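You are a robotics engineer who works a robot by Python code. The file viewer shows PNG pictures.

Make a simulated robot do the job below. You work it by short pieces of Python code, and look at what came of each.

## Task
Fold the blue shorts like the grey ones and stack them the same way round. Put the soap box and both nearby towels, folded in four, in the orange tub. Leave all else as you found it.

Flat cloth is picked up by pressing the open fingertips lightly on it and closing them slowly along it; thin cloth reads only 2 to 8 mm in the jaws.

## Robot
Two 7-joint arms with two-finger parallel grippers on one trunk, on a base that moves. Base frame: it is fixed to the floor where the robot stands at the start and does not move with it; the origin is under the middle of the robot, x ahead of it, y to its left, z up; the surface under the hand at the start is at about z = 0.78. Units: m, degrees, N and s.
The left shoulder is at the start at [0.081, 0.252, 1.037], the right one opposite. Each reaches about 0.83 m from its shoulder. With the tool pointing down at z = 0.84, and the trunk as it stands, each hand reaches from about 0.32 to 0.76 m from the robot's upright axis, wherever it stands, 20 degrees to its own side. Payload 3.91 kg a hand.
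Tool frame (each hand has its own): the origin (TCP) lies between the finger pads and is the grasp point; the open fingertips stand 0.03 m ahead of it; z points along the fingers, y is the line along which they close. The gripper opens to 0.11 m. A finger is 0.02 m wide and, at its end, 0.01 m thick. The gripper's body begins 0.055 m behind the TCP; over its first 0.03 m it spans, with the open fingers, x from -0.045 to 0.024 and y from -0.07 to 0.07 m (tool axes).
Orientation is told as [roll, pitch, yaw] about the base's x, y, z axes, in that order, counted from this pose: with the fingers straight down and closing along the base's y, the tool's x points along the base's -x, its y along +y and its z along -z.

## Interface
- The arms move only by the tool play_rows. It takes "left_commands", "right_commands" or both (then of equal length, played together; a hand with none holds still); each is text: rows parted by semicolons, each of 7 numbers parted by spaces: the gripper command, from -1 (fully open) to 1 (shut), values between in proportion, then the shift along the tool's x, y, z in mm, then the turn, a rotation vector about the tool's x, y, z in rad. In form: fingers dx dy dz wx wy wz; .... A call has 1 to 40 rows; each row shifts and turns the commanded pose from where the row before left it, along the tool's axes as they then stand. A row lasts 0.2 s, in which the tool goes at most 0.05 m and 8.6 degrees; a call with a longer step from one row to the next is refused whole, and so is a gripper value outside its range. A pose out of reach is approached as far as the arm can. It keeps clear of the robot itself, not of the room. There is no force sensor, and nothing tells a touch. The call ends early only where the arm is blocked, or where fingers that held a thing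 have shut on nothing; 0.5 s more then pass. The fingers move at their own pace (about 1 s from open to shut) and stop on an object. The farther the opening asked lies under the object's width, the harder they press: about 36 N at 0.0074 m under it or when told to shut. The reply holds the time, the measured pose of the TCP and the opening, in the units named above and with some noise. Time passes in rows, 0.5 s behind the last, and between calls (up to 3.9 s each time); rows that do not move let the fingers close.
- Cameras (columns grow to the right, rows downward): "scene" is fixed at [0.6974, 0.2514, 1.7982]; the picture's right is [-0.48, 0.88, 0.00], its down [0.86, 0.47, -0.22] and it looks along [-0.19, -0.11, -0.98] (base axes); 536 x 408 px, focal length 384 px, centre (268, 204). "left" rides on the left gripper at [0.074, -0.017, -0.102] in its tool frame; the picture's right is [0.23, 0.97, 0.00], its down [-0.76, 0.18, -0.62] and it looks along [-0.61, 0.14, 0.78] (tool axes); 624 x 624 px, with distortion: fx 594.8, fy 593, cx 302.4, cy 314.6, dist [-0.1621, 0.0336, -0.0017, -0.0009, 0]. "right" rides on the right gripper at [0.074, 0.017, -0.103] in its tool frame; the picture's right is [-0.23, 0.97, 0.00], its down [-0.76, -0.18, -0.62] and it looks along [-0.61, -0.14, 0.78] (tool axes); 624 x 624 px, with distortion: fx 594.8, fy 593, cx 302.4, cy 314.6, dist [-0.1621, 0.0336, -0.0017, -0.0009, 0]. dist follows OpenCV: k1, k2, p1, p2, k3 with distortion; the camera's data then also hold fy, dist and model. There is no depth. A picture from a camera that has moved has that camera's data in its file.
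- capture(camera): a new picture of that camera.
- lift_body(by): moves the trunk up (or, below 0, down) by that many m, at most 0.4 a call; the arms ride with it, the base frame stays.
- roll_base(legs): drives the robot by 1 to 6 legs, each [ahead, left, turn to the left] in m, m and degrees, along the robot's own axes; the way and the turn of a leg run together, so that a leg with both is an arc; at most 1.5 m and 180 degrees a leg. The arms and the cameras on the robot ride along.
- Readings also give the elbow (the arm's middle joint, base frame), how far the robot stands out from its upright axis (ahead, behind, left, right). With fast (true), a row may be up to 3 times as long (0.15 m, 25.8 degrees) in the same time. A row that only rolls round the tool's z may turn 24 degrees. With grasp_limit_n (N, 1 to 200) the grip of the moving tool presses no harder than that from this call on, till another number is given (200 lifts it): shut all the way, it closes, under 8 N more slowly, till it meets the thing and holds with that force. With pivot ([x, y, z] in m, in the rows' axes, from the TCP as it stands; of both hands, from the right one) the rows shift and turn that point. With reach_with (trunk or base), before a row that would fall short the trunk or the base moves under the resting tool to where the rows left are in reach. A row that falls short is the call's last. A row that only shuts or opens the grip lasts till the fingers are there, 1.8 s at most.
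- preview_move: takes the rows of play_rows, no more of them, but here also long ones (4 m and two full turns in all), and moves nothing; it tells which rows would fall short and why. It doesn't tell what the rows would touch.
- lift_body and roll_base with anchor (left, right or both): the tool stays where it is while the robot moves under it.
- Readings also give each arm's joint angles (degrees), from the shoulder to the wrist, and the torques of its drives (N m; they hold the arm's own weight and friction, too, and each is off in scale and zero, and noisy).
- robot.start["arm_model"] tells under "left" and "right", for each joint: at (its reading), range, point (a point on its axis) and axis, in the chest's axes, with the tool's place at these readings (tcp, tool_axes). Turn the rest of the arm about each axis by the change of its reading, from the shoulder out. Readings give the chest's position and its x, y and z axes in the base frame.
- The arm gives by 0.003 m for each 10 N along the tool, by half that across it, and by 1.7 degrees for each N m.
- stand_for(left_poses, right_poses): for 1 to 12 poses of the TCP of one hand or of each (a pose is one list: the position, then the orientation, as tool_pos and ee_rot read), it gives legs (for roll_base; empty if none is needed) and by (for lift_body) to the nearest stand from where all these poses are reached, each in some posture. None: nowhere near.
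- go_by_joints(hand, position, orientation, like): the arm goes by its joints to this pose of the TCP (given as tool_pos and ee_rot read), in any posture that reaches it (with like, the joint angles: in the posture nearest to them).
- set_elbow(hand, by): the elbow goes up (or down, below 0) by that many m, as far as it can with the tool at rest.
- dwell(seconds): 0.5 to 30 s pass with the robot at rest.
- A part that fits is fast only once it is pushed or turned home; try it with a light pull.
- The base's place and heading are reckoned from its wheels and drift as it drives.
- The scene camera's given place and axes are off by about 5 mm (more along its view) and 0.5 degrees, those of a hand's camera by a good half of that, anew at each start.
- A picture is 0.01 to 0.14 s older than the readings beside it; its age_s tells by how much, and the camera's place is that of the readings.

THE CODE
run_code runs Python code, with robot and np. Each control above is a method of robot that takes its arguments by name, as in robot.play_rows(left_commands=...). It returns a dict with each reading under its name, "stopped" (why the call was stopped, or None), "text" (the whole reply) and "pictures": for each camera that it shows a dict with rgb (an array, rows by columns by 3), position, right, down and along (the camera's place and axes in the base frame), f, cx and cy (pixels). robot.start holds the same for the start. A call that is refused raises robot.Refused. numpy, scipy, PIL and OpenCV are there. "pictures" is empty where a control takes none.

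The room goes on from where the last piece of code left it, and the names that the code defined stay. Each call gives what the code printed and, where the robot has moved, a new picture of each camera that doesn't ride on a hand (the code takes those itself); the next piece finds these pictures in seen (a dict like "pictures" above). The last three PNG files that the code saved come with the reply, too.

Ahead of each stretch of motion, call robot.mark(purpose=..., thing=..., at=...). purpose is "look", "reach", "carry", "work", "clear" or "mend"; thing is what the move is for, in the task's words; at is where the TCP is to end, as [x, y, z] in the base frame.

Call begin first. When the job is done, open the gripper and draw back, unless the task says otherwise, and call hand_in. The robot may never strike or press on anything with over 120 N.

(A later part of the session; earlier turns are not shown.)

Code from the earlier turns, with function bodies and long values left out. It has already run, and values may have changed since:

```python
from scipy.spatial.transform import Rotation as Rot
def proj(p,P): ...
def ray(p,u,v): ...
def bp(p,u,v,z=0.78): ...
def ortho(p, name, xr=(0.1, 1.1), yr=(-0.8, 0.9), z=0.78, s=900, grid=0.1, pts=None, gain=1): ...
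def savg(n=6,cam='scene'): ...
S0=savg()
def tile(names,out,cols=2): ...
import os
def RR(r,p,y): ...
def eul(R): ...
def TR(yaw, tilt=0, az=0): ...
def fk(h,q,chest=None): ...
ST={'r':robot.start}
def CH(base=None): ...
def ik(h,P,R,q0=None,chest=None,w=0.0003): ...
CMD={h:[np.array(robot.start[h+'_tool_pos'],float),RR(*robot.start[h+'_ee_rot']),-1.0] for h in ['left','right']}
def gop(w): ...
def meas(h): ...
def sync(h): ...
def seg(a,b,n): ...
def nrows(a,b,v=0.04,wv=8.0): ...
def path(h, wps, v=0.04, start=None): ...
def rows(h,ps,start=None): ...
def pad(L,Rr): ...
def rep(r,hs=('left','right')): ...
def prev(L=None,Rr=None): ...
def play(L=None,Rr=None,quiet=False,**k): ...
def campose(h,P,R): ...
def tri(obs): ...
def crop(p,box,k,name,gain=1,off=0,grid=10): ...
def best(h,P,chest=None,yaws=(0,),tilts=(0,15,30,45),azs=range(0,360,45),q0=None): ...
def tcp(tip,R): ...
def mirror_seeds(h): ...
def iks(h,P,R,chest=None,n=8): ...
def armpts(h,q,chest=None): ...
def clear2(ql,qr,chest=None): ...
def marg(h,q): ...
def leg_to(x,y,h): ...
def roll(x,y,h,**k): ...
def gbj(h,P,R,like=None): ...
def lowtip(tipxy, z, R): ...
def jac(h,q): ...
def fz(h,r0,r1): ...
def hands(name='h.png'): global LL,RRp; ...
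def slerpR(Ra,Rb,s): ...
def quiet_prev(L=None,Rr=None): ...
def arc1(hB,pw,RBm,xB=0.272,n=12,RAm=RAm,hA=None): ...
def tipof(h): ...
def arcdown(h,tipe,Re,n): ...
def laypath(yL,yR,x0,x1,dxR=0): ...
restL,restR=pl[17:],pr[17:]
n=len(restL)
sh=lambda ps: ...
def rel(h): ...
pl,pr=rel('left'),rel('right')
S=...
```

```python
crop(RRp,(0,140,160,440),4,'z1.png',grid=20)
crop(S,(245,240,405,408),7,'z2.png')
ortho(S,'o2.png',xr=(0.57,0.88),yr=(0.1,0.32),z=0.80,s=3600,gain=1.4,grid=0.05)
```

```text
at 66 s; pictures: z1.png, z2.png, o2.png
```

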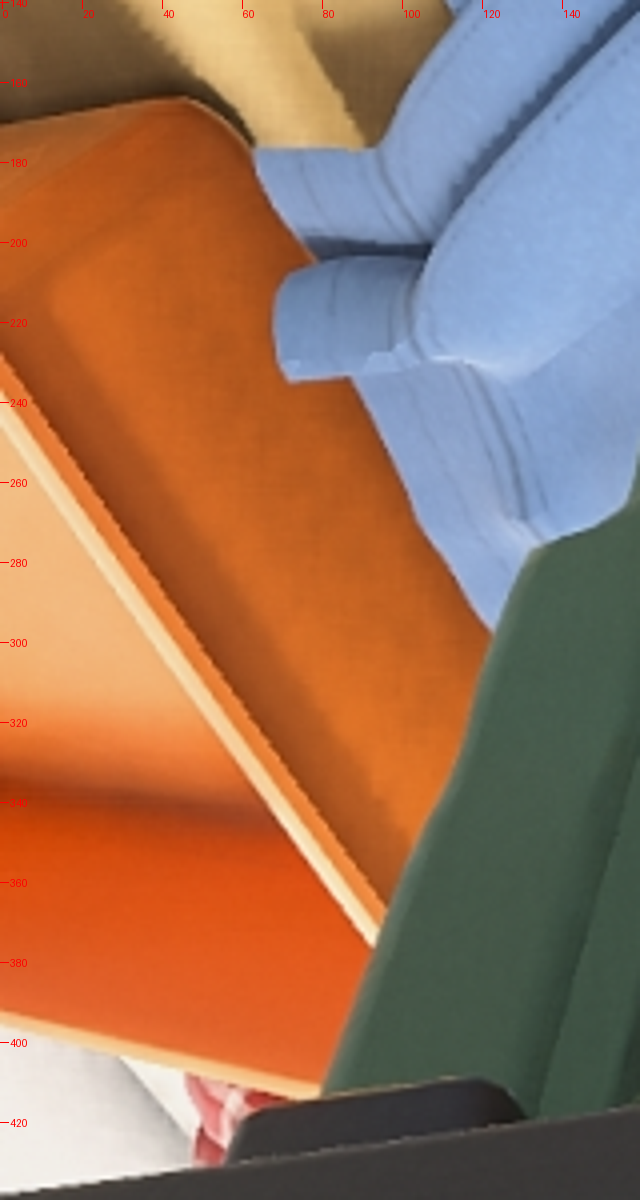

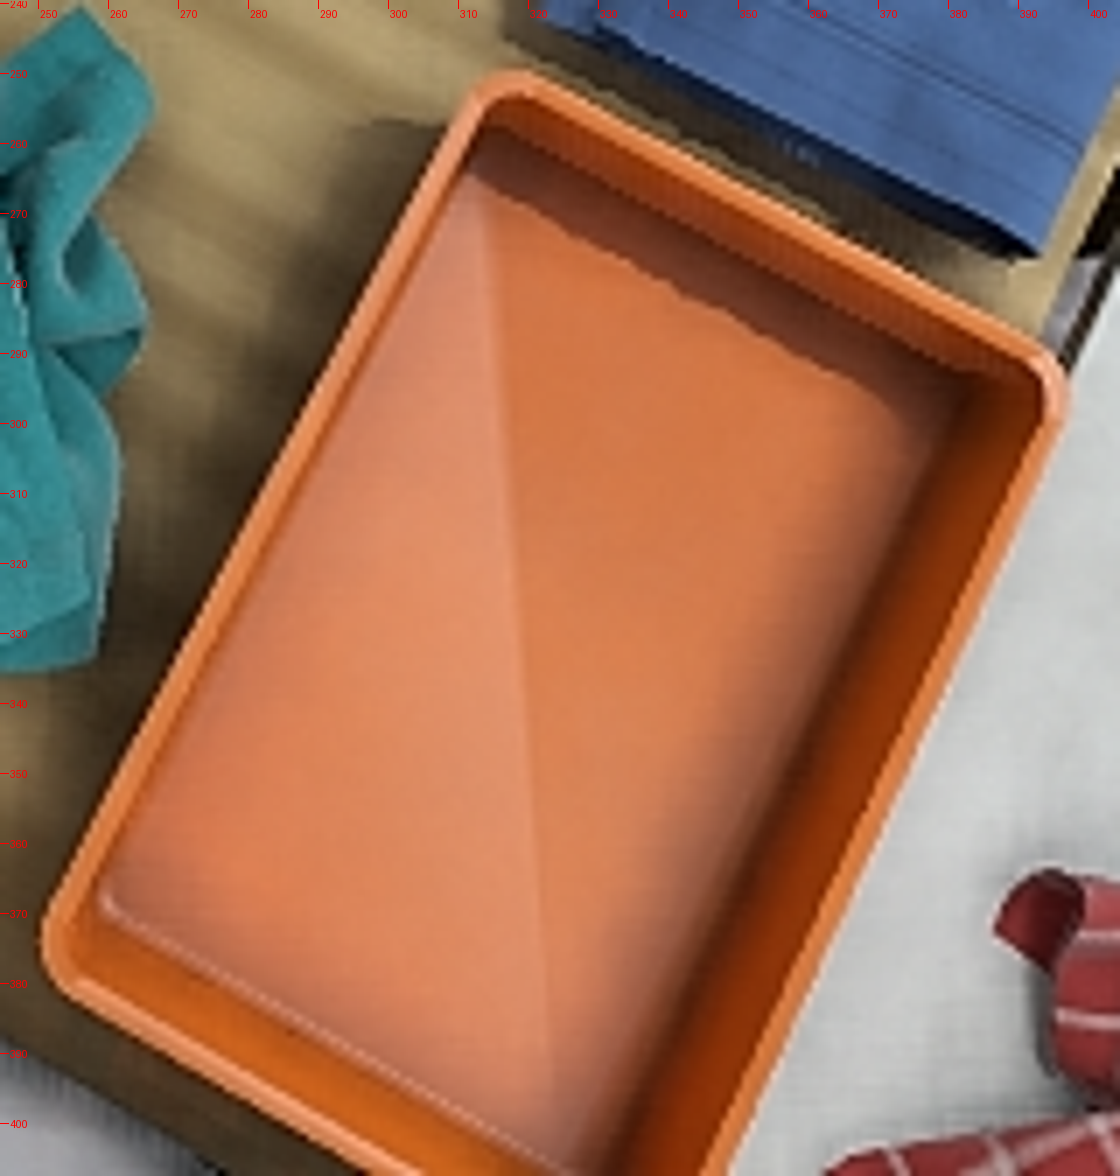

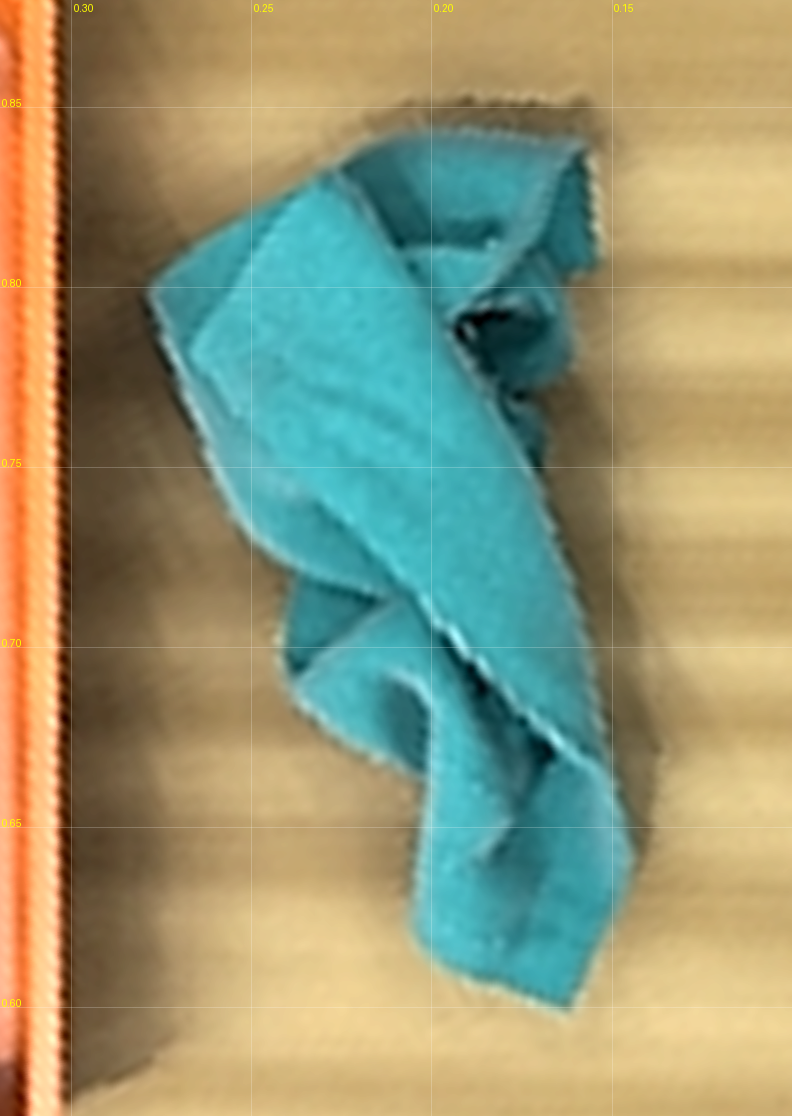

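```python
for z in [0.84,0.85,0.86,0.87,0.88,0.89]:
    print(z,'near rim outer: hand',bp(RRp,50,305,z)[0].round(4)+0.004,'scene',bp(S,355,268.3,z)[0].round(4),'| left rim inner: hand',(bp(RRp,40,401,z)[1]-0.006).round(4),'scene',bp(S,370,341,z)[1].round(4))
def chest_at(base,zc):
    s=(zc-1.048)/(1.25-1.048); tilt=np.radians(33.7+(11.06-33.7)*s); x=0.064+(-0.002-0.064)*s
    Rz=Rot.from_euler('z',base[2],degrees=True).as_matrix(); Ry=Rot.from_euler('y',tilt).as_matrix()
    return Rz@np.array([x,0,zc])+[base[0],base[1],0],Rz@Ry
qL=[125,15,-100,70,-100,75,-110]; qR=[120,20,-90,80,100,-80,60]
for base in [(0.10,0.05,0),(0.10,0.1,-10),(0.12,0.1,0),(0.13,0.12,0),(0.09,0.05,-20)]:
  for zc in [1.048,1.15]:
    ch=chest_at(base,zc); o=[]
    for h,tip,R,q0 in [('left',[0.815,-0.147,0.785],TR(-46,25,-46),qL),('right',[0.815,-0.147,0.785],TR(44+90,15,134-180),qR),('right',[0.815,-0.147,0.785],TR(-46,0,0),qR),('left',[0.82,0.42,0.79],TR(-90,10,0),qL),('left',[0.82,0.42,0.79],TR(0,25,0),qL)]:
        q,e,a=ik(h,tcp(tip,R),R,q0=q0,chest=ch); o.append((h[0],round(e,3),int(q[1]),int(q[3]),int(q[6])))
    print(base,zc,o)
```

```text
0.84 near rim outer: hand 0.5818 scene 0.5471 | left rim inner: hand 0.5434 scene 0.5186
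0.85 near rim outer: hand 0.5628 scene 0.5487 | left rim inner: hand 0.5271 scene 0.5159
0.86 near rim outer: hand 0.5437 scene 0.5502 | left rim inner: hand 0.5107 scene 0.5131
0.87 near rim outer: hand 0.5246 scene 0.5518 | left rim inner: hand 0.4943 scene 0.5103
0.88 near rim outer: hand 0.5056 scene 0.5534 | left rim inner: hand 0.4779 scene 0.5075
0.89 near rim outer: hand 0.4865 scene 0.5549 | left rim inner: hand 0.4615 scene 0.5047
(0.1, 0.05, 0) 1.048 [('l', np.float64(0.033), -19, 30, -168), ('r', np.float64(0.0), 14, 50, -96), ('r', np.float64(0.0), 7, 25, 64), ('l', np.float64(0.047), 39, 90, -168), ('l', np.float64(0.0), 45, 69, -152)]
(0.1, 0.05, 0) 1.15 [('l', np.float64(0.063), -19, 25, -168), ('r', np.float64(0.004), -3, 10, -115), ('r', np.float64(0.021), 0, 10, 56), ('l', np.float64(0.04), 34, 71, -168), ('l', np.float64(0.0), 33, 47, -161)]
(0.1, 0.1, -10) 1.048 [('l', np.float64(0.021), -16, 25, -168), ('r', np.float64(0.0), -9, 11, -121), ('r', np.float64(0.02), -6, 10, 52), ('l', np.float64(0.049), 49, 99, -168), ('l', np.float64(0.0), 59, 84, -139)]
(0.1, 0.1, -10) 1.15 [('l', np.float64(0.051), -18, 19, -168), ('r', np.float64(0.026), -8, 10, -119), ('r', np.float64(0.045), -5, 10, 52), ('l', np.float64(0.037), 44, 82, -168), ('l', np.float64(0.0), 49, 68, -141)]
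(0.12, 0.1, 0) 1.048 [('l', np.float64(0.047), -19, 34, -168), ('r', np.float64(0.0), 24, 62, -94), ('r', np.float64(0.0), 20, 44, 69), ('l', np.float64(0.045), 35, 95, -168), ('l', np.float64(0.0), 44, 78, -140)]
(0.12, 0.1, 0) 1.15 [('l', np.float64(0.077), -19, 29, -168), ('r', np.float64(0.0), 13, 37, -104), ('r', np.float64(0.009), 4, 10, 52), ('l', np.float64(0.038), 30, 78, -168), ('l', np.float64(0.0), 35, 60, -146)]
(0.13, 0.12, 0) 1.048 [('l', np.float64(0.053), -19, 37, -165), ('r', np.float64(0.0), 28, 67, -93), ('r', np.float64(0.0), 25, 50, 70), ('l', np.float64(0.043), 33, 97, -168), ('l', np.float64(0.0), 44, 82, -136)]
(0.13, 0.12, 0) 1.15 [('l', np.float64(0.083), -19, 31, -168), ('r', np.float64(0.0), 18, 45, -102), ('r', np.float64(0.004), 6, 10, 50), ('l', np.float64(0.037), 29, 81, -168), ('l', np.float64(0.0), 35, 65, -140)]
(0.09, 0.05, -20) 1.048 [('l', np.float64(0.0), 9, 50, -163), ('r', np.float64(0.035), -19, 17, -114), ('r', np.float64(0.052), -19, 10, 57), ('l', np.float64(0.066), 70, 100, -168), ('l', np.float64(0.0), 80, 87, -148)]
(0.09, 0.05, -20) 1.15 [('l', np.float64(0.013), 0, 31, -168), ('r', np.float64(0.063), -19, 13, -115), ('r', np.float64(0.079), -18, 10, 56), ('l', np.float64(0.043), 64, 83, -168), ('l', np.float64(0.0), 69, 73, -147)]
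at 66 s; pictures: none, as the robot has not moved
```

```python
def rf(x,y,z):
    bx,by,bh=ST['r']['robot x, y, heading']; return Rot.from_euler('z',bh,degrees=True).apply([x,y,z])+[bx,by,0]
def lift(by,**k):
    r=robot.lift_body(by=by,**k); ST['r']=r; sync('left'); sync('right')
    if r['stopped']: print(r['text'])
    rep(r); return r
pl=path('left',[(rf(0.50,0.20,1.16),TR(125,10,-25),gop(0.095),8)])
pr=path('right',[(rf(0.42,-0.36,1.16),TR(10,5,0),gop(0.045),10)])
pl=path('left',[(rf(0.50,0.20,1.16),TR(125,10,-25),gop(0.095),10)])
if 'every row' in prev(pl,pr):
    robot.mark(purpose='reach',thing='soap box',at=[0.80,-0.13,0.90])
    play(pl,pr,quiet=True)
    roll(0.09,0.04,-21)
    lift(-0.2)
    hands(); S=savg()
```

```text
every row is in reach
t 71.5 stopped None base [0.1005, 0.0243, -21.0] chest [0.0938, 0.0301, 1.2493]
  left [0.6374, 0.0429, 1.1604] [-4.8, 8.7, 106.2] open 0.095 err mm [0. 0. 0.] 
     q [131.2, 39.6, -114.3, 97.8, -72.7, 74.6, 0.3] tau [14.63, -2.36, 8.3, -3.65, -0.2, -0.12, -0.13] elb [0.4971, 0.349, 1.372]
  right [0.3635, -0.4526, 1.1605] [-1.1, -5.0, -8.5] open 0.0432 err mm [0. 0. 0.] 
     q [92.1, 64.1, -60.2, 110.6, 90.3, -108.1, 32.6] tau [12.14, 0.93, 9.04, -0.84, -0.13, -0.04, -0.01] elb [0.078, -0.5429, 1.234]
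t 74.5 stopped None base [0.1006, 0.0239, -21.0] chest [0.156, 0.0052, 1.0498]
  left [0.6381, 0.0413, 0.9616] [-4.6, 8.7, 106.3] open 0.095 err mm [0. 0. 0.] 
     q [123.6, 46.7, -70.4, 112.1, -88.9, 100.7, 12.5] tau [13.4, -0.61, 7.79, -1.89, -0.25, -0.09, -0.15] elb [0.5741, 0.354, 1.049]
  right [0.3639, -0.4541, 0.9609] [-1.0, -4.7, -8.4] open 0.0432 err mm [0. 0. 0.] 
     q [99.2, 67.5, -39.1, 123.0, 93.7, -115.5, 39.0] tau [9.64, 4.62, 7.98, -1.38, -0.11, 0.07, -0.09] elb [0.107, -0.5671, 0.9999]
at 75 s; pictures: scene, h.png
```

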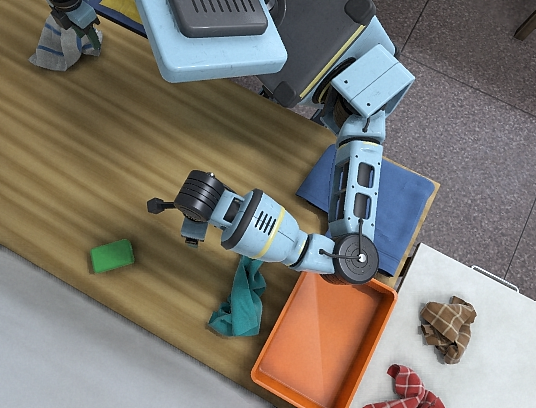

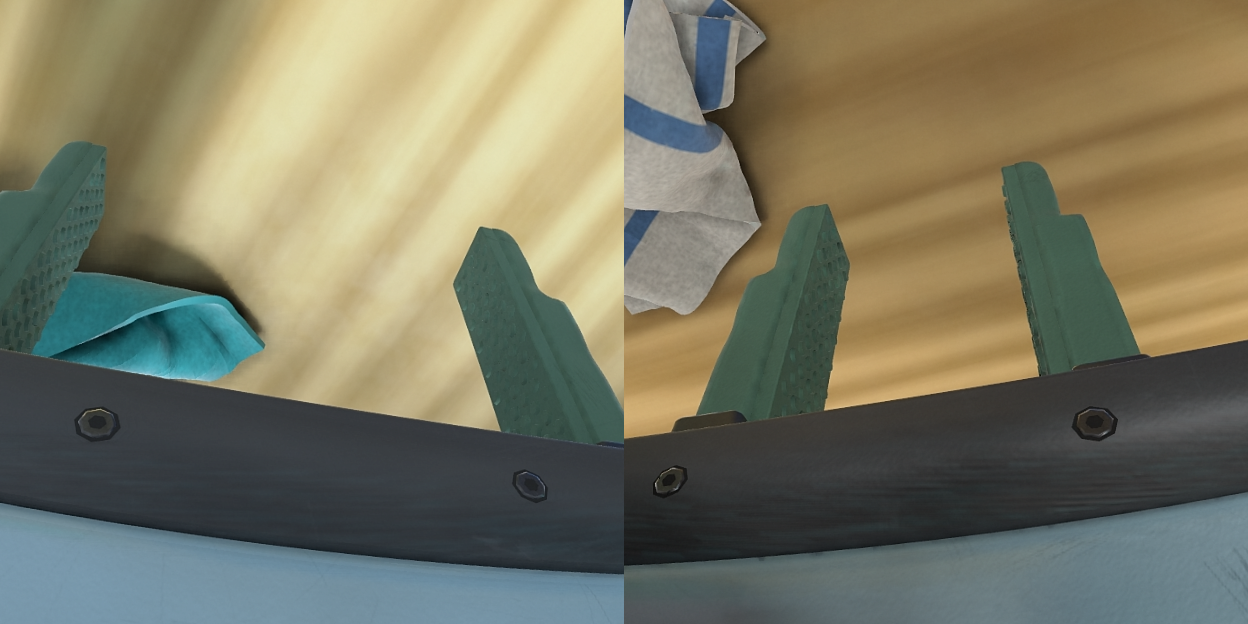

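```python
LT1=LL; RS1=RRp
RS=TR(134.5,22,-45.5)
tipS=np.array([0.812,-0.143,0.79])
pl=path('left',[(tcp(tipS-0.075*RS[:,2],RS),RS,gop(0.095),7)])
print(quiet_prev(path('left',[(tcp(tipS-0.075*RS[:,2],RS),RS,gop(0.095),7),(tcp(tipS,RS),RS,None,2)])))
if 'every row' in prev(pl):
    robot.mark(purpose='reach',thing='soap box',at=tcp(tipS,RS).tolist())
    play(pl)
    hands(); ortho(LL,'a.png',xr=(0.72,0.92),yr=(-0.25,-0.05),z=0.815,s=3000,grid=0.05)
    ortho(S,'b.png',xr=(0.72,0.92),yr=(-0.25,-0.05),z=0.815,s=3000,grid=0.05)
    tile(['a.png','b.png'],'t.png'); os.remove('a.png'); os.remove('b.png')
```

```text
every row is in reach
every row is in reach
t 76.4 stopped None base [0.1007, 0.0239, -21.0] chest [0.1562, 0.0051, 1.0498]
  left [0.784, -0.1148, 0.8859] [-0.2, 21.7, 134.4] open 0.095 err mm [-0.4  0.1 -1.5] 
     q [117.2, 20.6, -74.1, 69.4, -108.9, 80.6, 22.3] tau [19.07, 0.21, 7.14, 0.6, -0.27, -0.33, -0.15] elb [0.593, 0.2039, 1.0111]
at 76 s; pictures: scene, h.png, t.png
```

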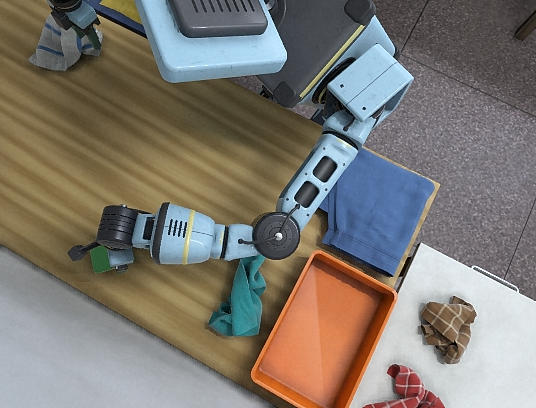

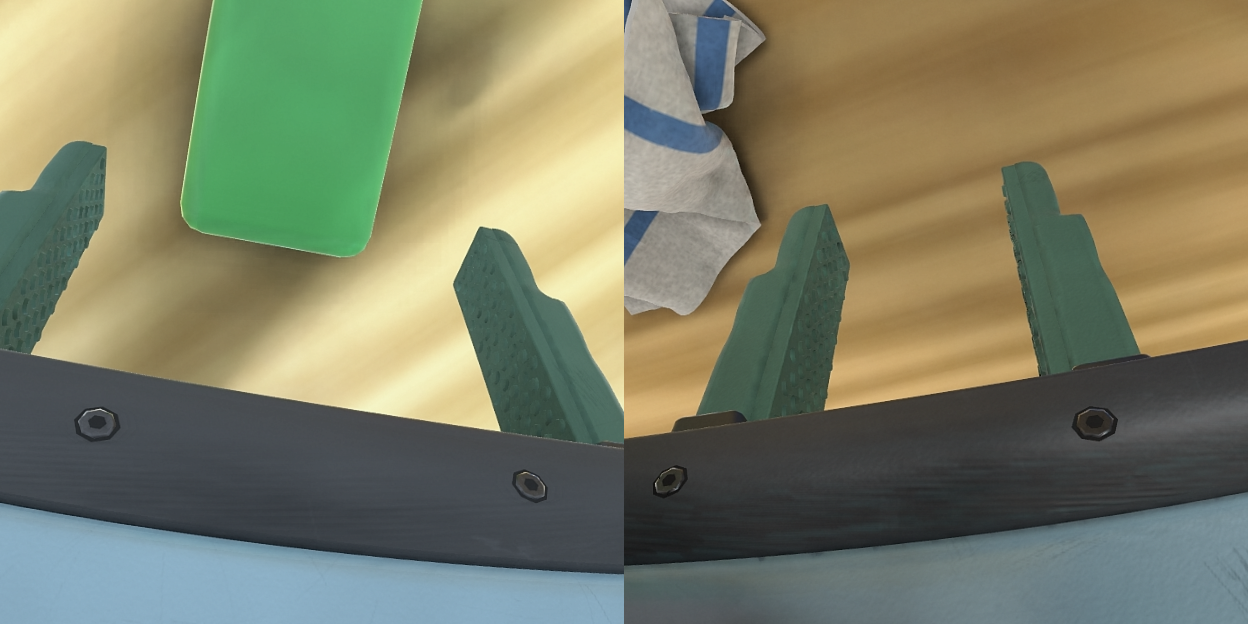

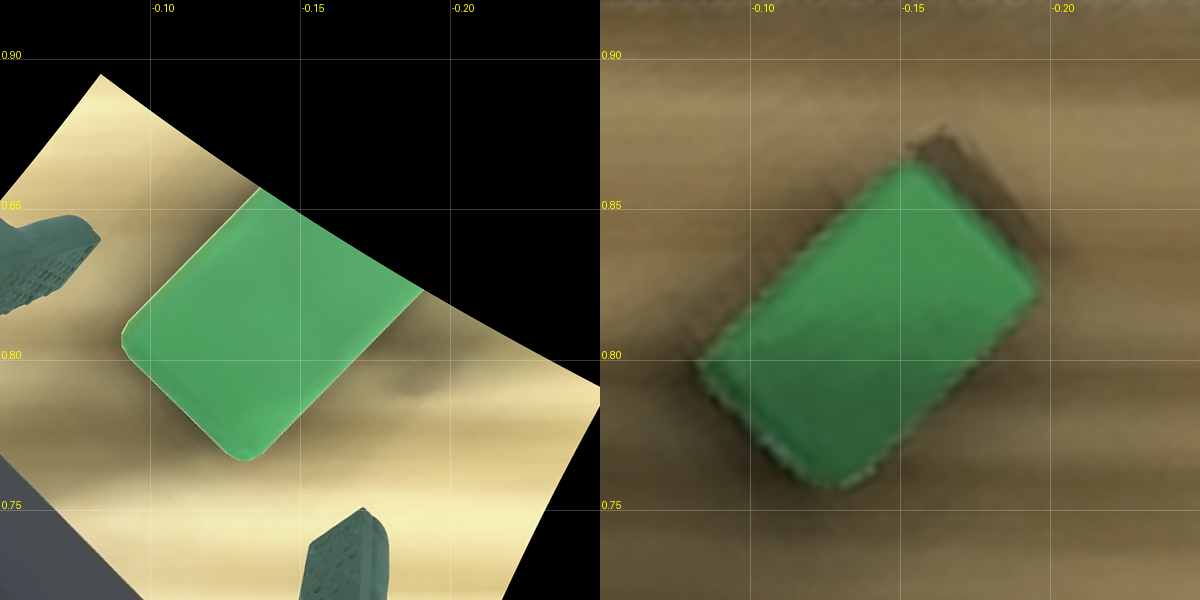

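```python
tipS=np.array([0.8225,-0.147,0.790])
pl=path('left',[(tcp(tipS-0.02*RS[:,2],RS),RS,gop(0.085),2),(tcp(tipS,RS),RS,gop(0.08),1)])
if 'every row' in prev(pl):
    robot.mark(purpose='reach',thing='soap box',at=tcp(tipS,RS).tolist())
    play(pl)
    play(path('left',[(None,None,1.0,1)]),grasp_limit_n=15)
    hands()
RP=TR(90,22,-90)
tipP=np.array([0.831,0.385,0.795])
wp=[(tcp(tipS+[-0.015,0.015,0.06],RS),RS,None,2),(tcp([0.80,0.05,0.91],TR(120,22,-60)),TR(120,22,-60),None,5),(tcp([0.815,0.375,0.905],RP),RP,None,8)]
prev(path('left',wp+[(tcp(tipP,RP),RP,None,4)]))
```

```text
every row is in reach
t 77.5 stopped None base [0.1007, 0.0239, -21.0] chest [0.1562, 0.0051, 1.0498]
  left [0.8144, -0.1384, 0.8164] [-0.1, 22.0, 134.3] open 0.08 err mm [-0.2  0.6 -1.4] 
     q [112.8, 13.0, -75.7, 53.2, -111.0, 71.7, 14.5] tau [19.78, -0.86, 6.64, 1.38, -0.24, -0.29, -0.13] elb [0.5829, 0.1621, 0.9841]
t 78.6 stopped None base [0.1007, 0.0239, -21.0] chest [0.1562, 0.0051, 1.0498]
  left [0.8142, -0.1387, 0.8161] [-0.1, 22.0, 134.3] open 0.065 err mm [-0.4  0.3 -1.7] 
     q [112.8, 13.0, -75.7, 53.3, -111.0, 71.7, 14.5] tau [19.64, -0.49, 6.71, 1.25, -0.11, -0.27, -0.04] elb [0.5829, 0.1621, 0.9841]
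every row is in reach
at 79 s; pictures: scene, h.png
```

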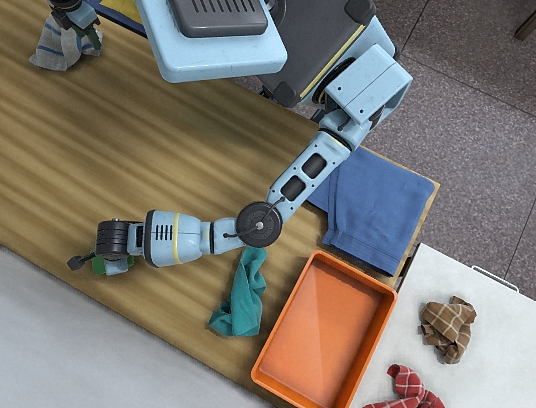

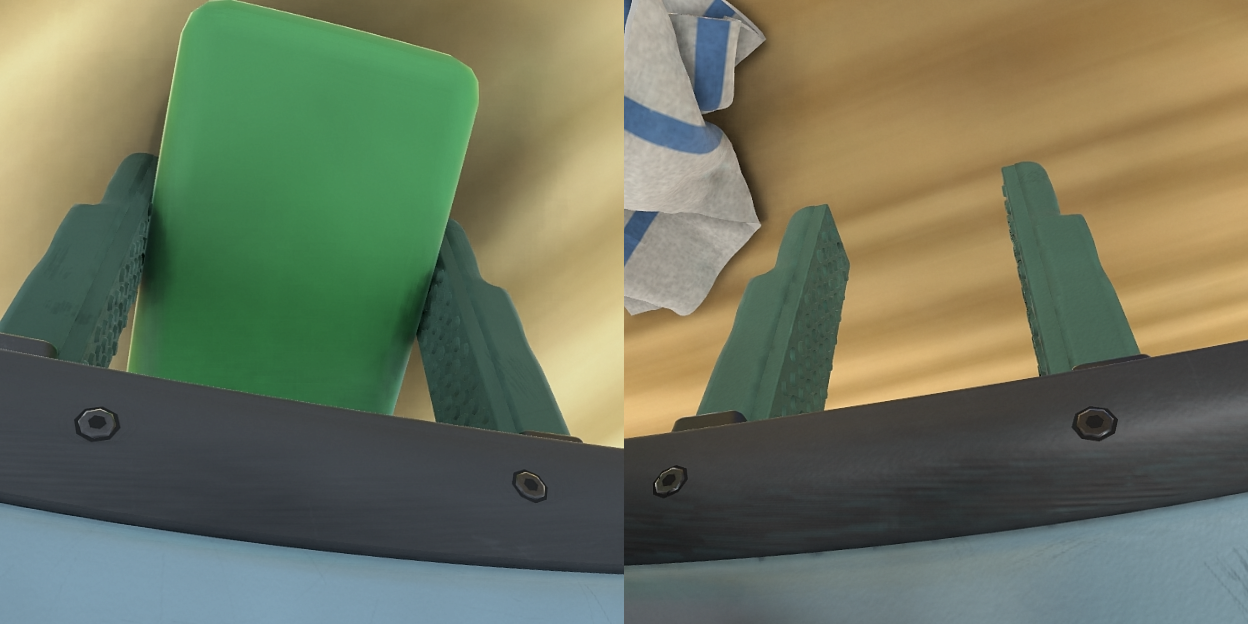

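```python
robot.mark(purpose='carry',thing='soap box',at=tcp(tipP,RP).tolist())
wp=[(tcp(tipS+[-0.015,0.015,0.06],RS),RS,None,2),(tcp([0.80,0.05,0.905],TR(120,22,-60)),TR(120,22,-60),None,5),(tcp([0.823,0.385,0.895],RP),RP,None,8)]
play(path('left',wp))
hands(); S=savg(); ortho(LL,'a.png',xr=(0.68,0.95),yr=(0.27,0.57),z=0.784,s=2200,grid=0.05)
ortho(S,'b.png',xr=(0.68,0.95),yr=(0.27,0.57),z=0.784,s=2200,grid=0.05)
tile(['a.png','b.png'],'t.png'); os.remove('a.png'); os.remove('b.png')
```

```text
t 82.1 stopped None base [0.1007, 0.0239, -21.0] chest [0.1567, 0.005, 1.0478]
  left [0.8224, 0.3963, 0.923] [-0.2, 21.8, 89.6] open 0.065 err mm [-0.6  0.1  0.2] 
     q [117.2, 64.5, -61.7, 47.7, -85.1, 102.8, -83.8] tau [13.3, 1.33, 5.93, 0.83, 0.34, 0.06, -0.04] elb [0.5222, 0.4451, 1.0319]
at 82 s; pictures: scene, h.png, t.png
```

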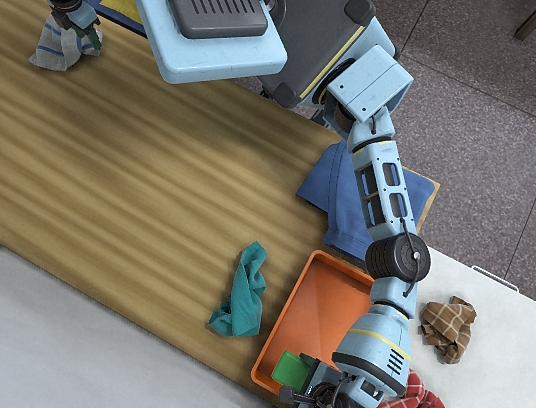

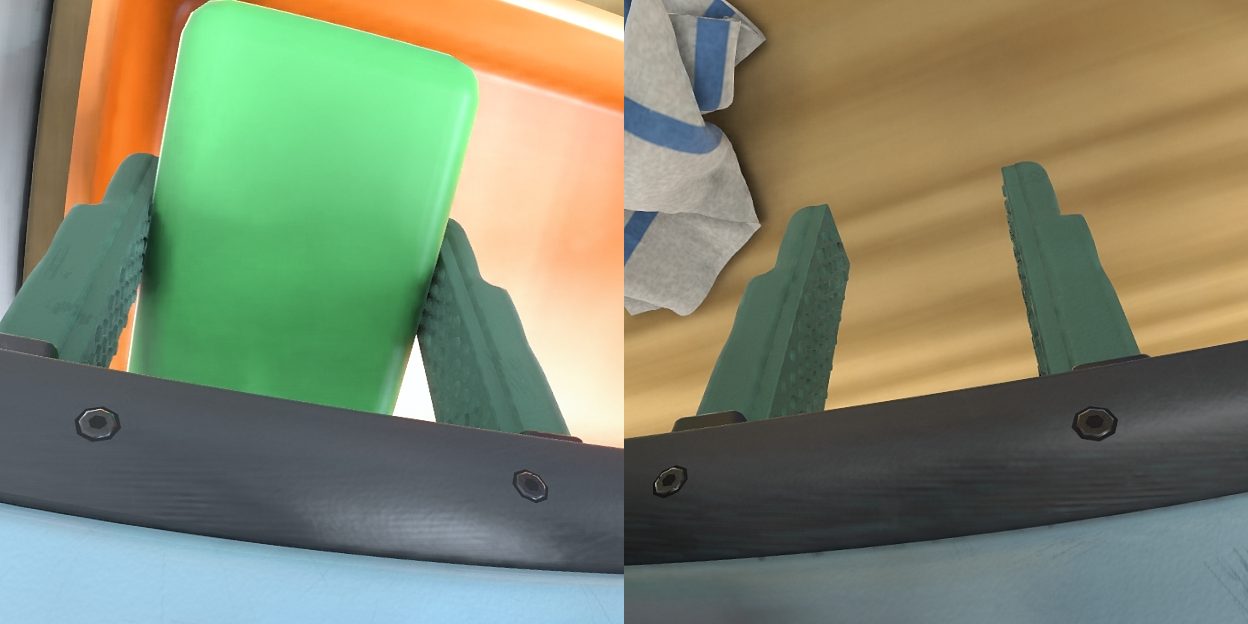

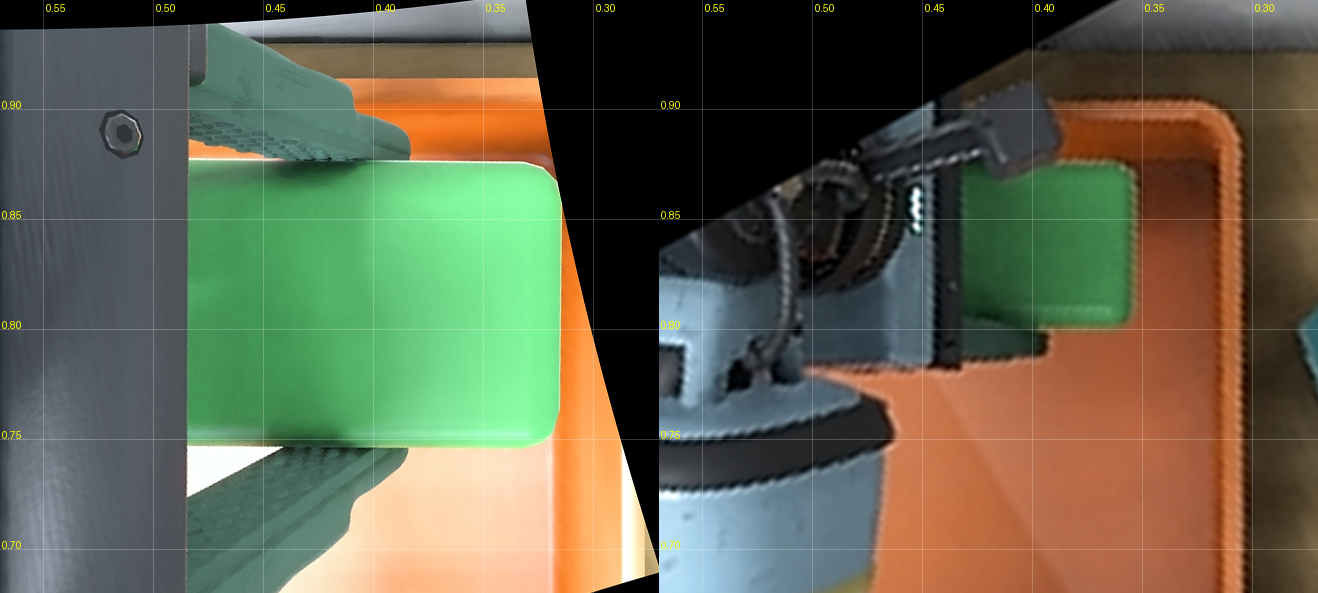

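```python
tipP=np.array([0.824,0.385,0.792])
pl=path('left',[(tcp(tipP+[0,0,0.015],RP),RP,None,3),(tcp(tipP,RP),RP,None,2)])
if 'every row' in prev(pl):
    robot.mark(purpose='carry',thing='soap box',at=tcp(tipP,RP).tolist())
    play(pl)
    hands()
```

```text
every row is in reach
t 83.3 stopped None base [0.1007, 0.0239, -21.0] chest [0.1566, 0.0049, 1.0479]
  left [0.824, 0.3964, 0.8205] [-0.2, 21.7, 89.6] open 0.065 err mm [0.  0.2 0.7] 
     q [103.9, 64.7, -61.8, 47.9, -81.3, 91.0, -87.9] tau [12.51, 5.87, 6.61, 1.1, 0.47, -0.01, -0.06] elb [0.5161, 0.4468, 0.9941]
at 83 s; pictures: scene, h.png
```

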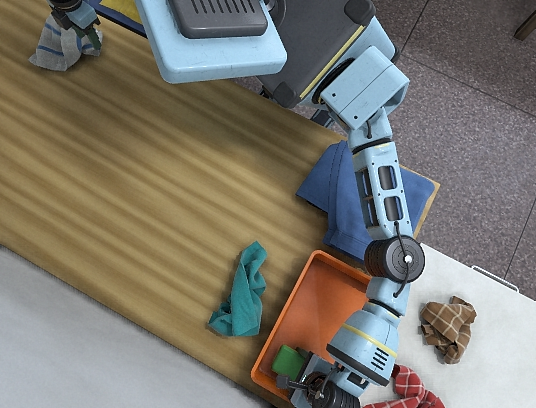

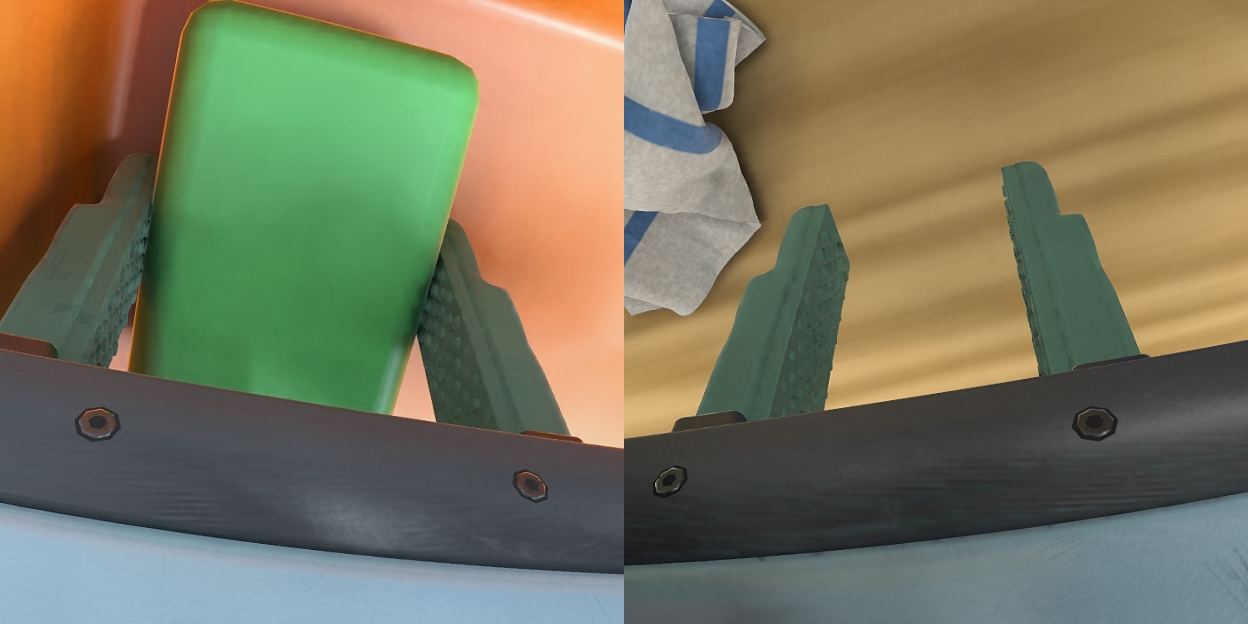

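```python
robot.mark(purpose='clear',thing='soap box',at=tcp([0.815,0.385,0.90],RP).tolist())
pl=path('left',[(tcp(tipP+[-0.001,0,0],RP),RP,gop(0.076),1),(tcp(tipP+[-0.002,0,0.05],RP),RP,None,2),(tcp([0.81,0.38,0.90],RP),RP,None,2)])
play(pl,quiet=True,grasp_limit_n=200)
Pv=np.array([0.625,0.185,0.985]); Rv=TR(0,3,180)
print(proj(campose('left',Pv,Rv),np.array([[0.6,0.16,0.785],[0.785,0.266,0.81],[0.84,0.16,0.8]])).round())
pl=path('left',[(Pv,Rv,-1,12)])
if 'every row' in prev(pl):
    robot.mark(purpose='reach',thing='teal towel',at=Pv.tolist())
    play(pl); hands(); LT2=LL; S=savg()
    crop(LT2,(100,0,560,440),3,'z1.png',grid=20)
```

```text
[[257.  13.]
 [365. 372.]
 [189. 395.]]
every row is in reach
t 87.9 stopped None base [0.1007, 0.0239, -21.0] chest [0.1567, 0.0047, 1.0478]
  left [0.6235, 0.1853, 0.9841] [0.4, 2.9, -0.2] open 0.1098 err mm [-1.5  0.3 -0.9] 
     q [130.1, 65.4, -72.7, 114.2, -74.8, 111.0, -107.0] tau [10.31, -1.16, 7.22, -2.42, 0.03, 0.03, -0.06] elb [0.5169, 0.4479, 1.0641]
at 88 s; pictures: scene, h.png, z1.png
```

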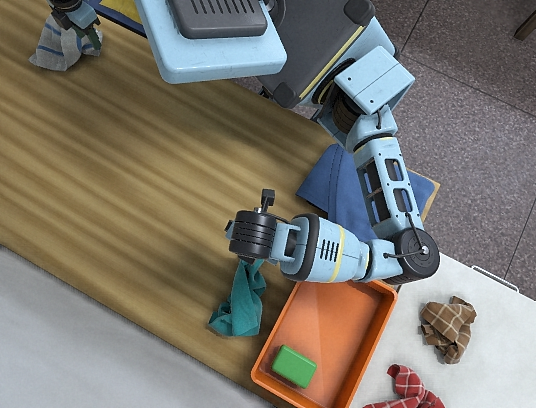

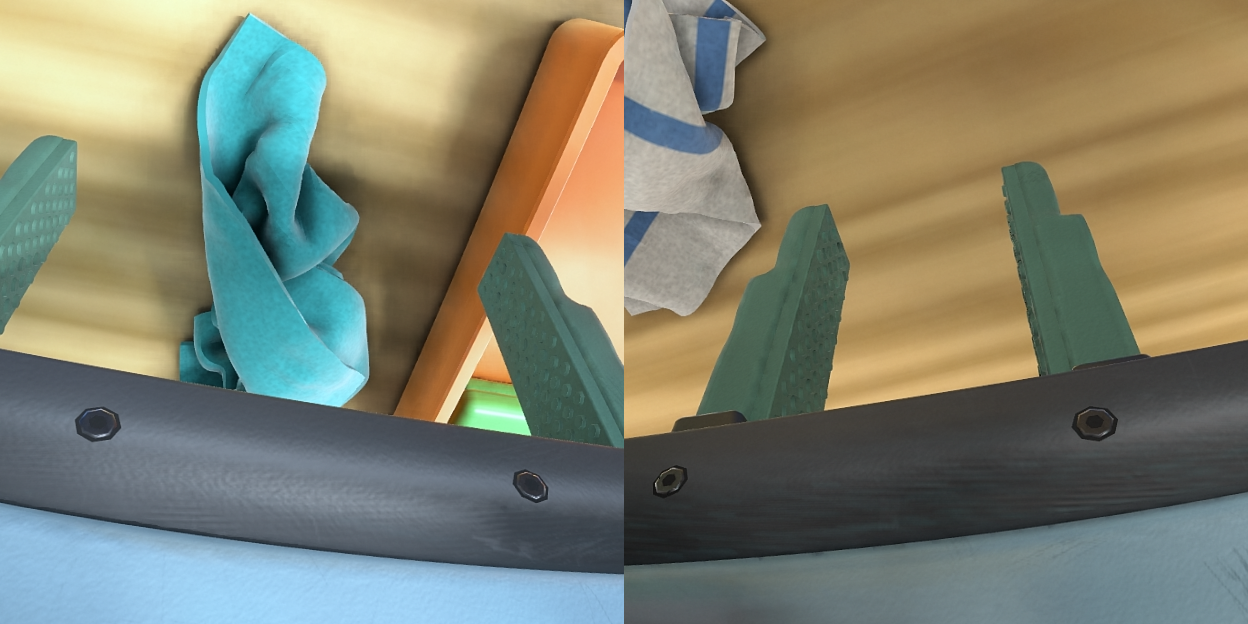

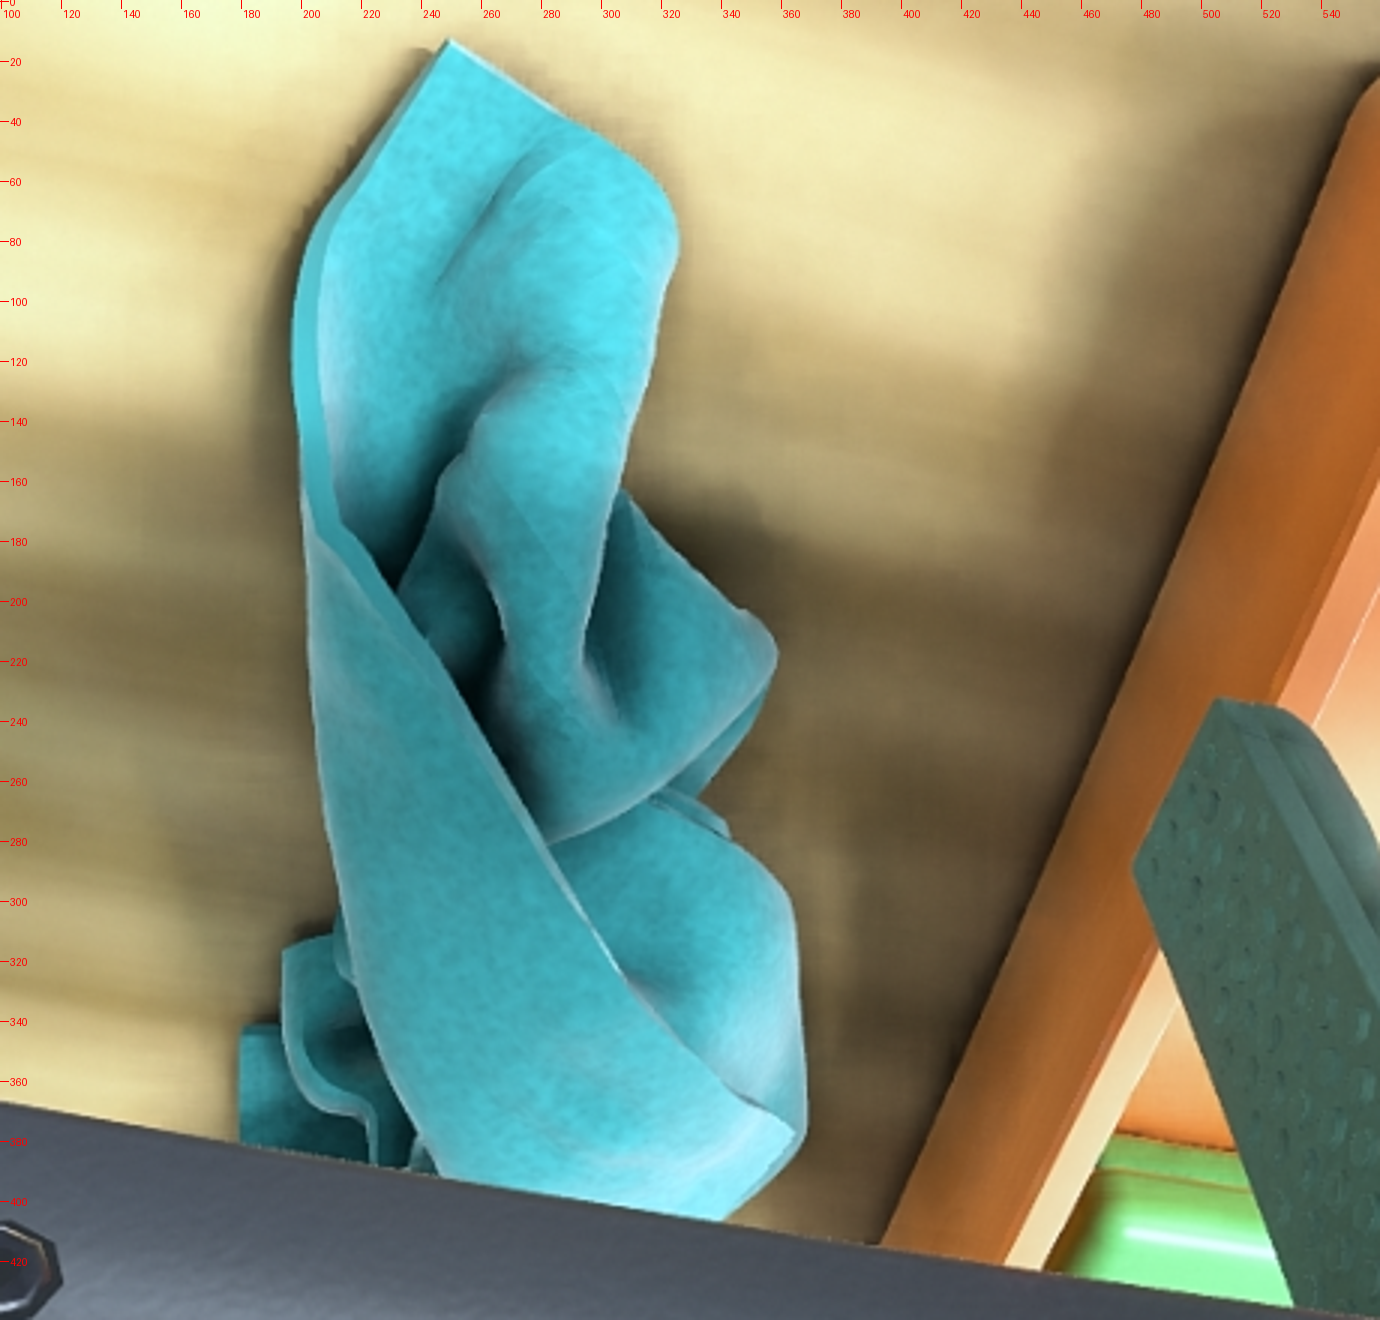

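```python
def spx(x,y,z): return proj(S0,np.array([x,y,z]))
c1s=spx(0.599,0.1615,0.80); c2s=spx(0.785,0.2665,0.80)
print('c1',tri([(LT2,249,13),(LT1,264,348)]),tri([(LT2,249,13),(S0,*c1s)]))
print('c2',tri([(LT2,364,377),(S0,*c2s)]))
print('edge twist',tri([(LT2,209,178),(S0,*spx(0.667,0.156,0.80))]))
ortho(LT2,'o2.png',xr=(0.57,0.88),yr=(0.1,0.32),z=0.81,s=3600,gain=1.0,grid=0.05)
for base in [(0.11,0.23,-10),(0.11,0.2,-5),(0.10,0.2,0)]:
    ch=chest_at(base,1.048)
    RL=TR(42,15,42); Rr_=TR(-22,0,0)
    ql,e1,_=ik('left',tcp([0.775,0.25,0.81],RL),RL,q0=[125,30,-90,70,-100,85,-70],chest=ch)
    qr,e2,_=ik('right',tcp([0.61,0.165,0.785],Rr_),Rr_,q0=[120,10,-90,90,100,-85,100],chest=ch)
    print(base,ql.round(),qr.round(),round(e1+e2,4),clear2(ql,qr,ch).round(3))
```

```text
c1 (array([0.6019, 0.1598, 0.7929]), [0.0019, 0.0019]) (array([0.5992, 0.1602, 0.7984]), [0.0012, 0.0012])
c2 (array([0.7838, 0.2655, 0.8178]), [0.0008, 0.0008])
edge twist (array([0.6682, 0.1572, 0.8337]), [0.002, 0.002])
(0.11, 0.23, -10) [ 125.   16.  -95.   70. -102.   90.  -74.] [123.   8. -95.  87.  90. -85.  91.] 0.0 0.131
(0.11, 0.2, -5) [ 125.   12.  -95.   66. -102.   89.  -79.] [123.  11. -95.  90.  90. -85.  96.] 0.0 0.128
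(0.1, 0.2, 0) [ 124.    1.  -94.   52. -102.   88.  -87.] [123.  18. -95.  94.  89. -85.  98.] 0.0 0.122
at 88 s; pictures: o2.png
```

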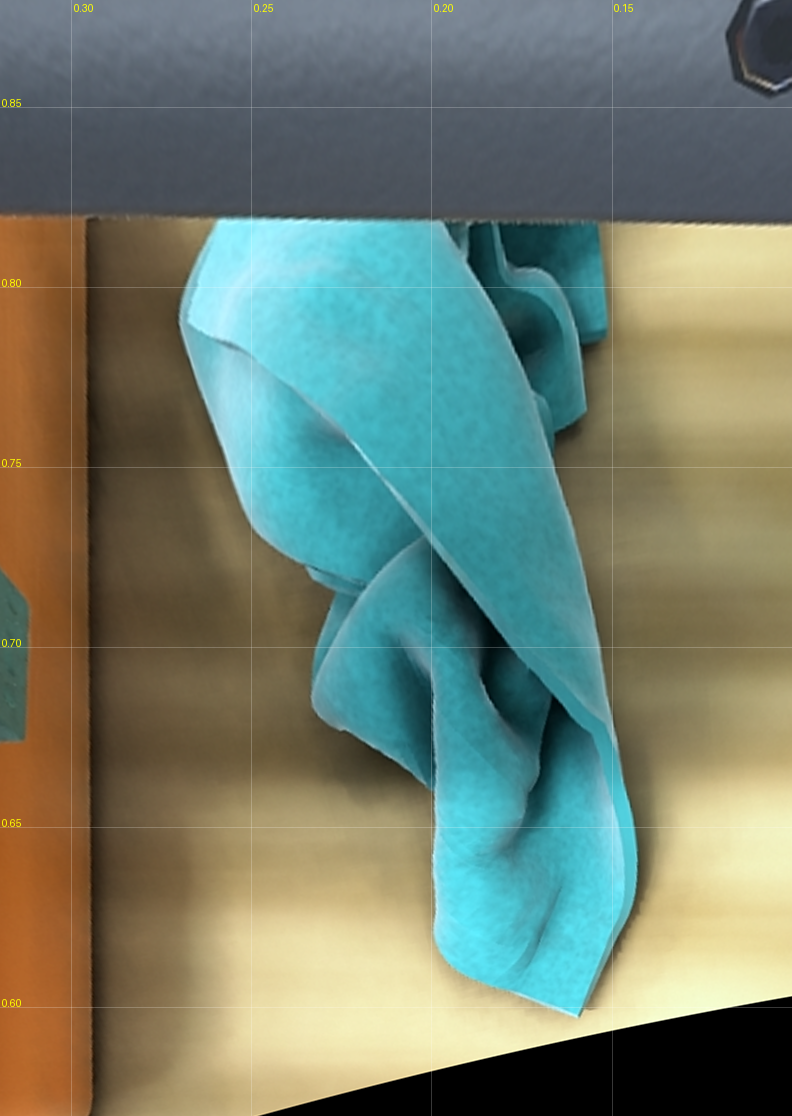

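```python
robot.mark(purpose='reach',thing='teal towel',at=[0.77,0.25,0.89])
roll(0.105,0.215,-9)
RL=TR(42,12,20); RRt=TR(-22,25,68)
tL=np.array([0.775,0.245,0.815]); tR=np.array([0.615,0.163,0.793])
pl=path('left',[(tcp(tL-0.055*RL[:,2],RL),RL,gop(0.04),9)])
pr=path('right',[(tcp(tR-0.055*RRt[:,2],RRt),RRt,gop(0.036),9)])
print(quiet_prev(pl+path('left',[(tcp(tL,RL),RL,None,2)],start=pl[-1]),pr+path('right',[(tcp(tR,RRt),RRt,None,2)],start=pr[-1])))
if 'every row' in prev(pl,pr):
    play(pl,pr); hands(); LT3=LL; RT3=RRp; S=savg()
    crop(LT3,(100,0,560,440),3,'z1.png',grid=20)
```

```text
t 90.4 stopped None base [0.1014, 0.2198, -8.9] chest [0.1647, 0.2114, 1.0479]
  left [0.5856, 0.4839, 0.9834] [0.3, 3.0, 11.8] open 0.1098 err mm [0. 0. 0.] 
     q [129.9, 65.4, -72.6, 114.0, -74.8, 111.0, -107.0] tau [11.13, -1.38, 7.12, -2.56, 0.04, 0.16, -0.03] elb [0.427, 0.7189, 1.063]
  right [0.4614, -0.1955, 0.96] [-1.1, -4.7, 3.4] open 0.0432 err mm [0. 0. 0.] 
     q [99.5, 67.5, -39.0, 123.0, 93.8, -115.7, 39.1] tau [9.76, 4.62, 8.26, -1.35, -0.02, -0.05, -0.02] elb [0.2339, -0.359, 0.998]
every row is in reach
every row is in reach
t 92.8 stopped None base [0.1014, 0.22, -8.9] chest [0.1645, 0.2115, 1.0479]
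  left [0.7581, 0.2396, 0.8984] [-4.4, -11.0, 42.6] open 0.04 err mm [-0.3  0.6  0.3] 
     q [125.1, 18.3, -83.6, 71.6, -102.7, 95.4, -76.7] tau [19.03, 0.25, 8.58, -0.74, -0.3, -0.01, -0.02] elb [0.554, 0.4821, 1.048]
  right [0.601, 0.1307, 0.8701] [25.1, 0.1, -22.1] open 0.0371 err mm [-0.5  1.   0.1] 
     q [105.2, 24.3, -66.3, 104.4, 78.1, -83.9, 87.5] tau [15.92, -0.2, 9.48, 0.93, -0.04, 0.45, -0.02] elb [0.4221, -0.198, 0.948]
at 93 s; pictures: scene, h.png, z1.png
```

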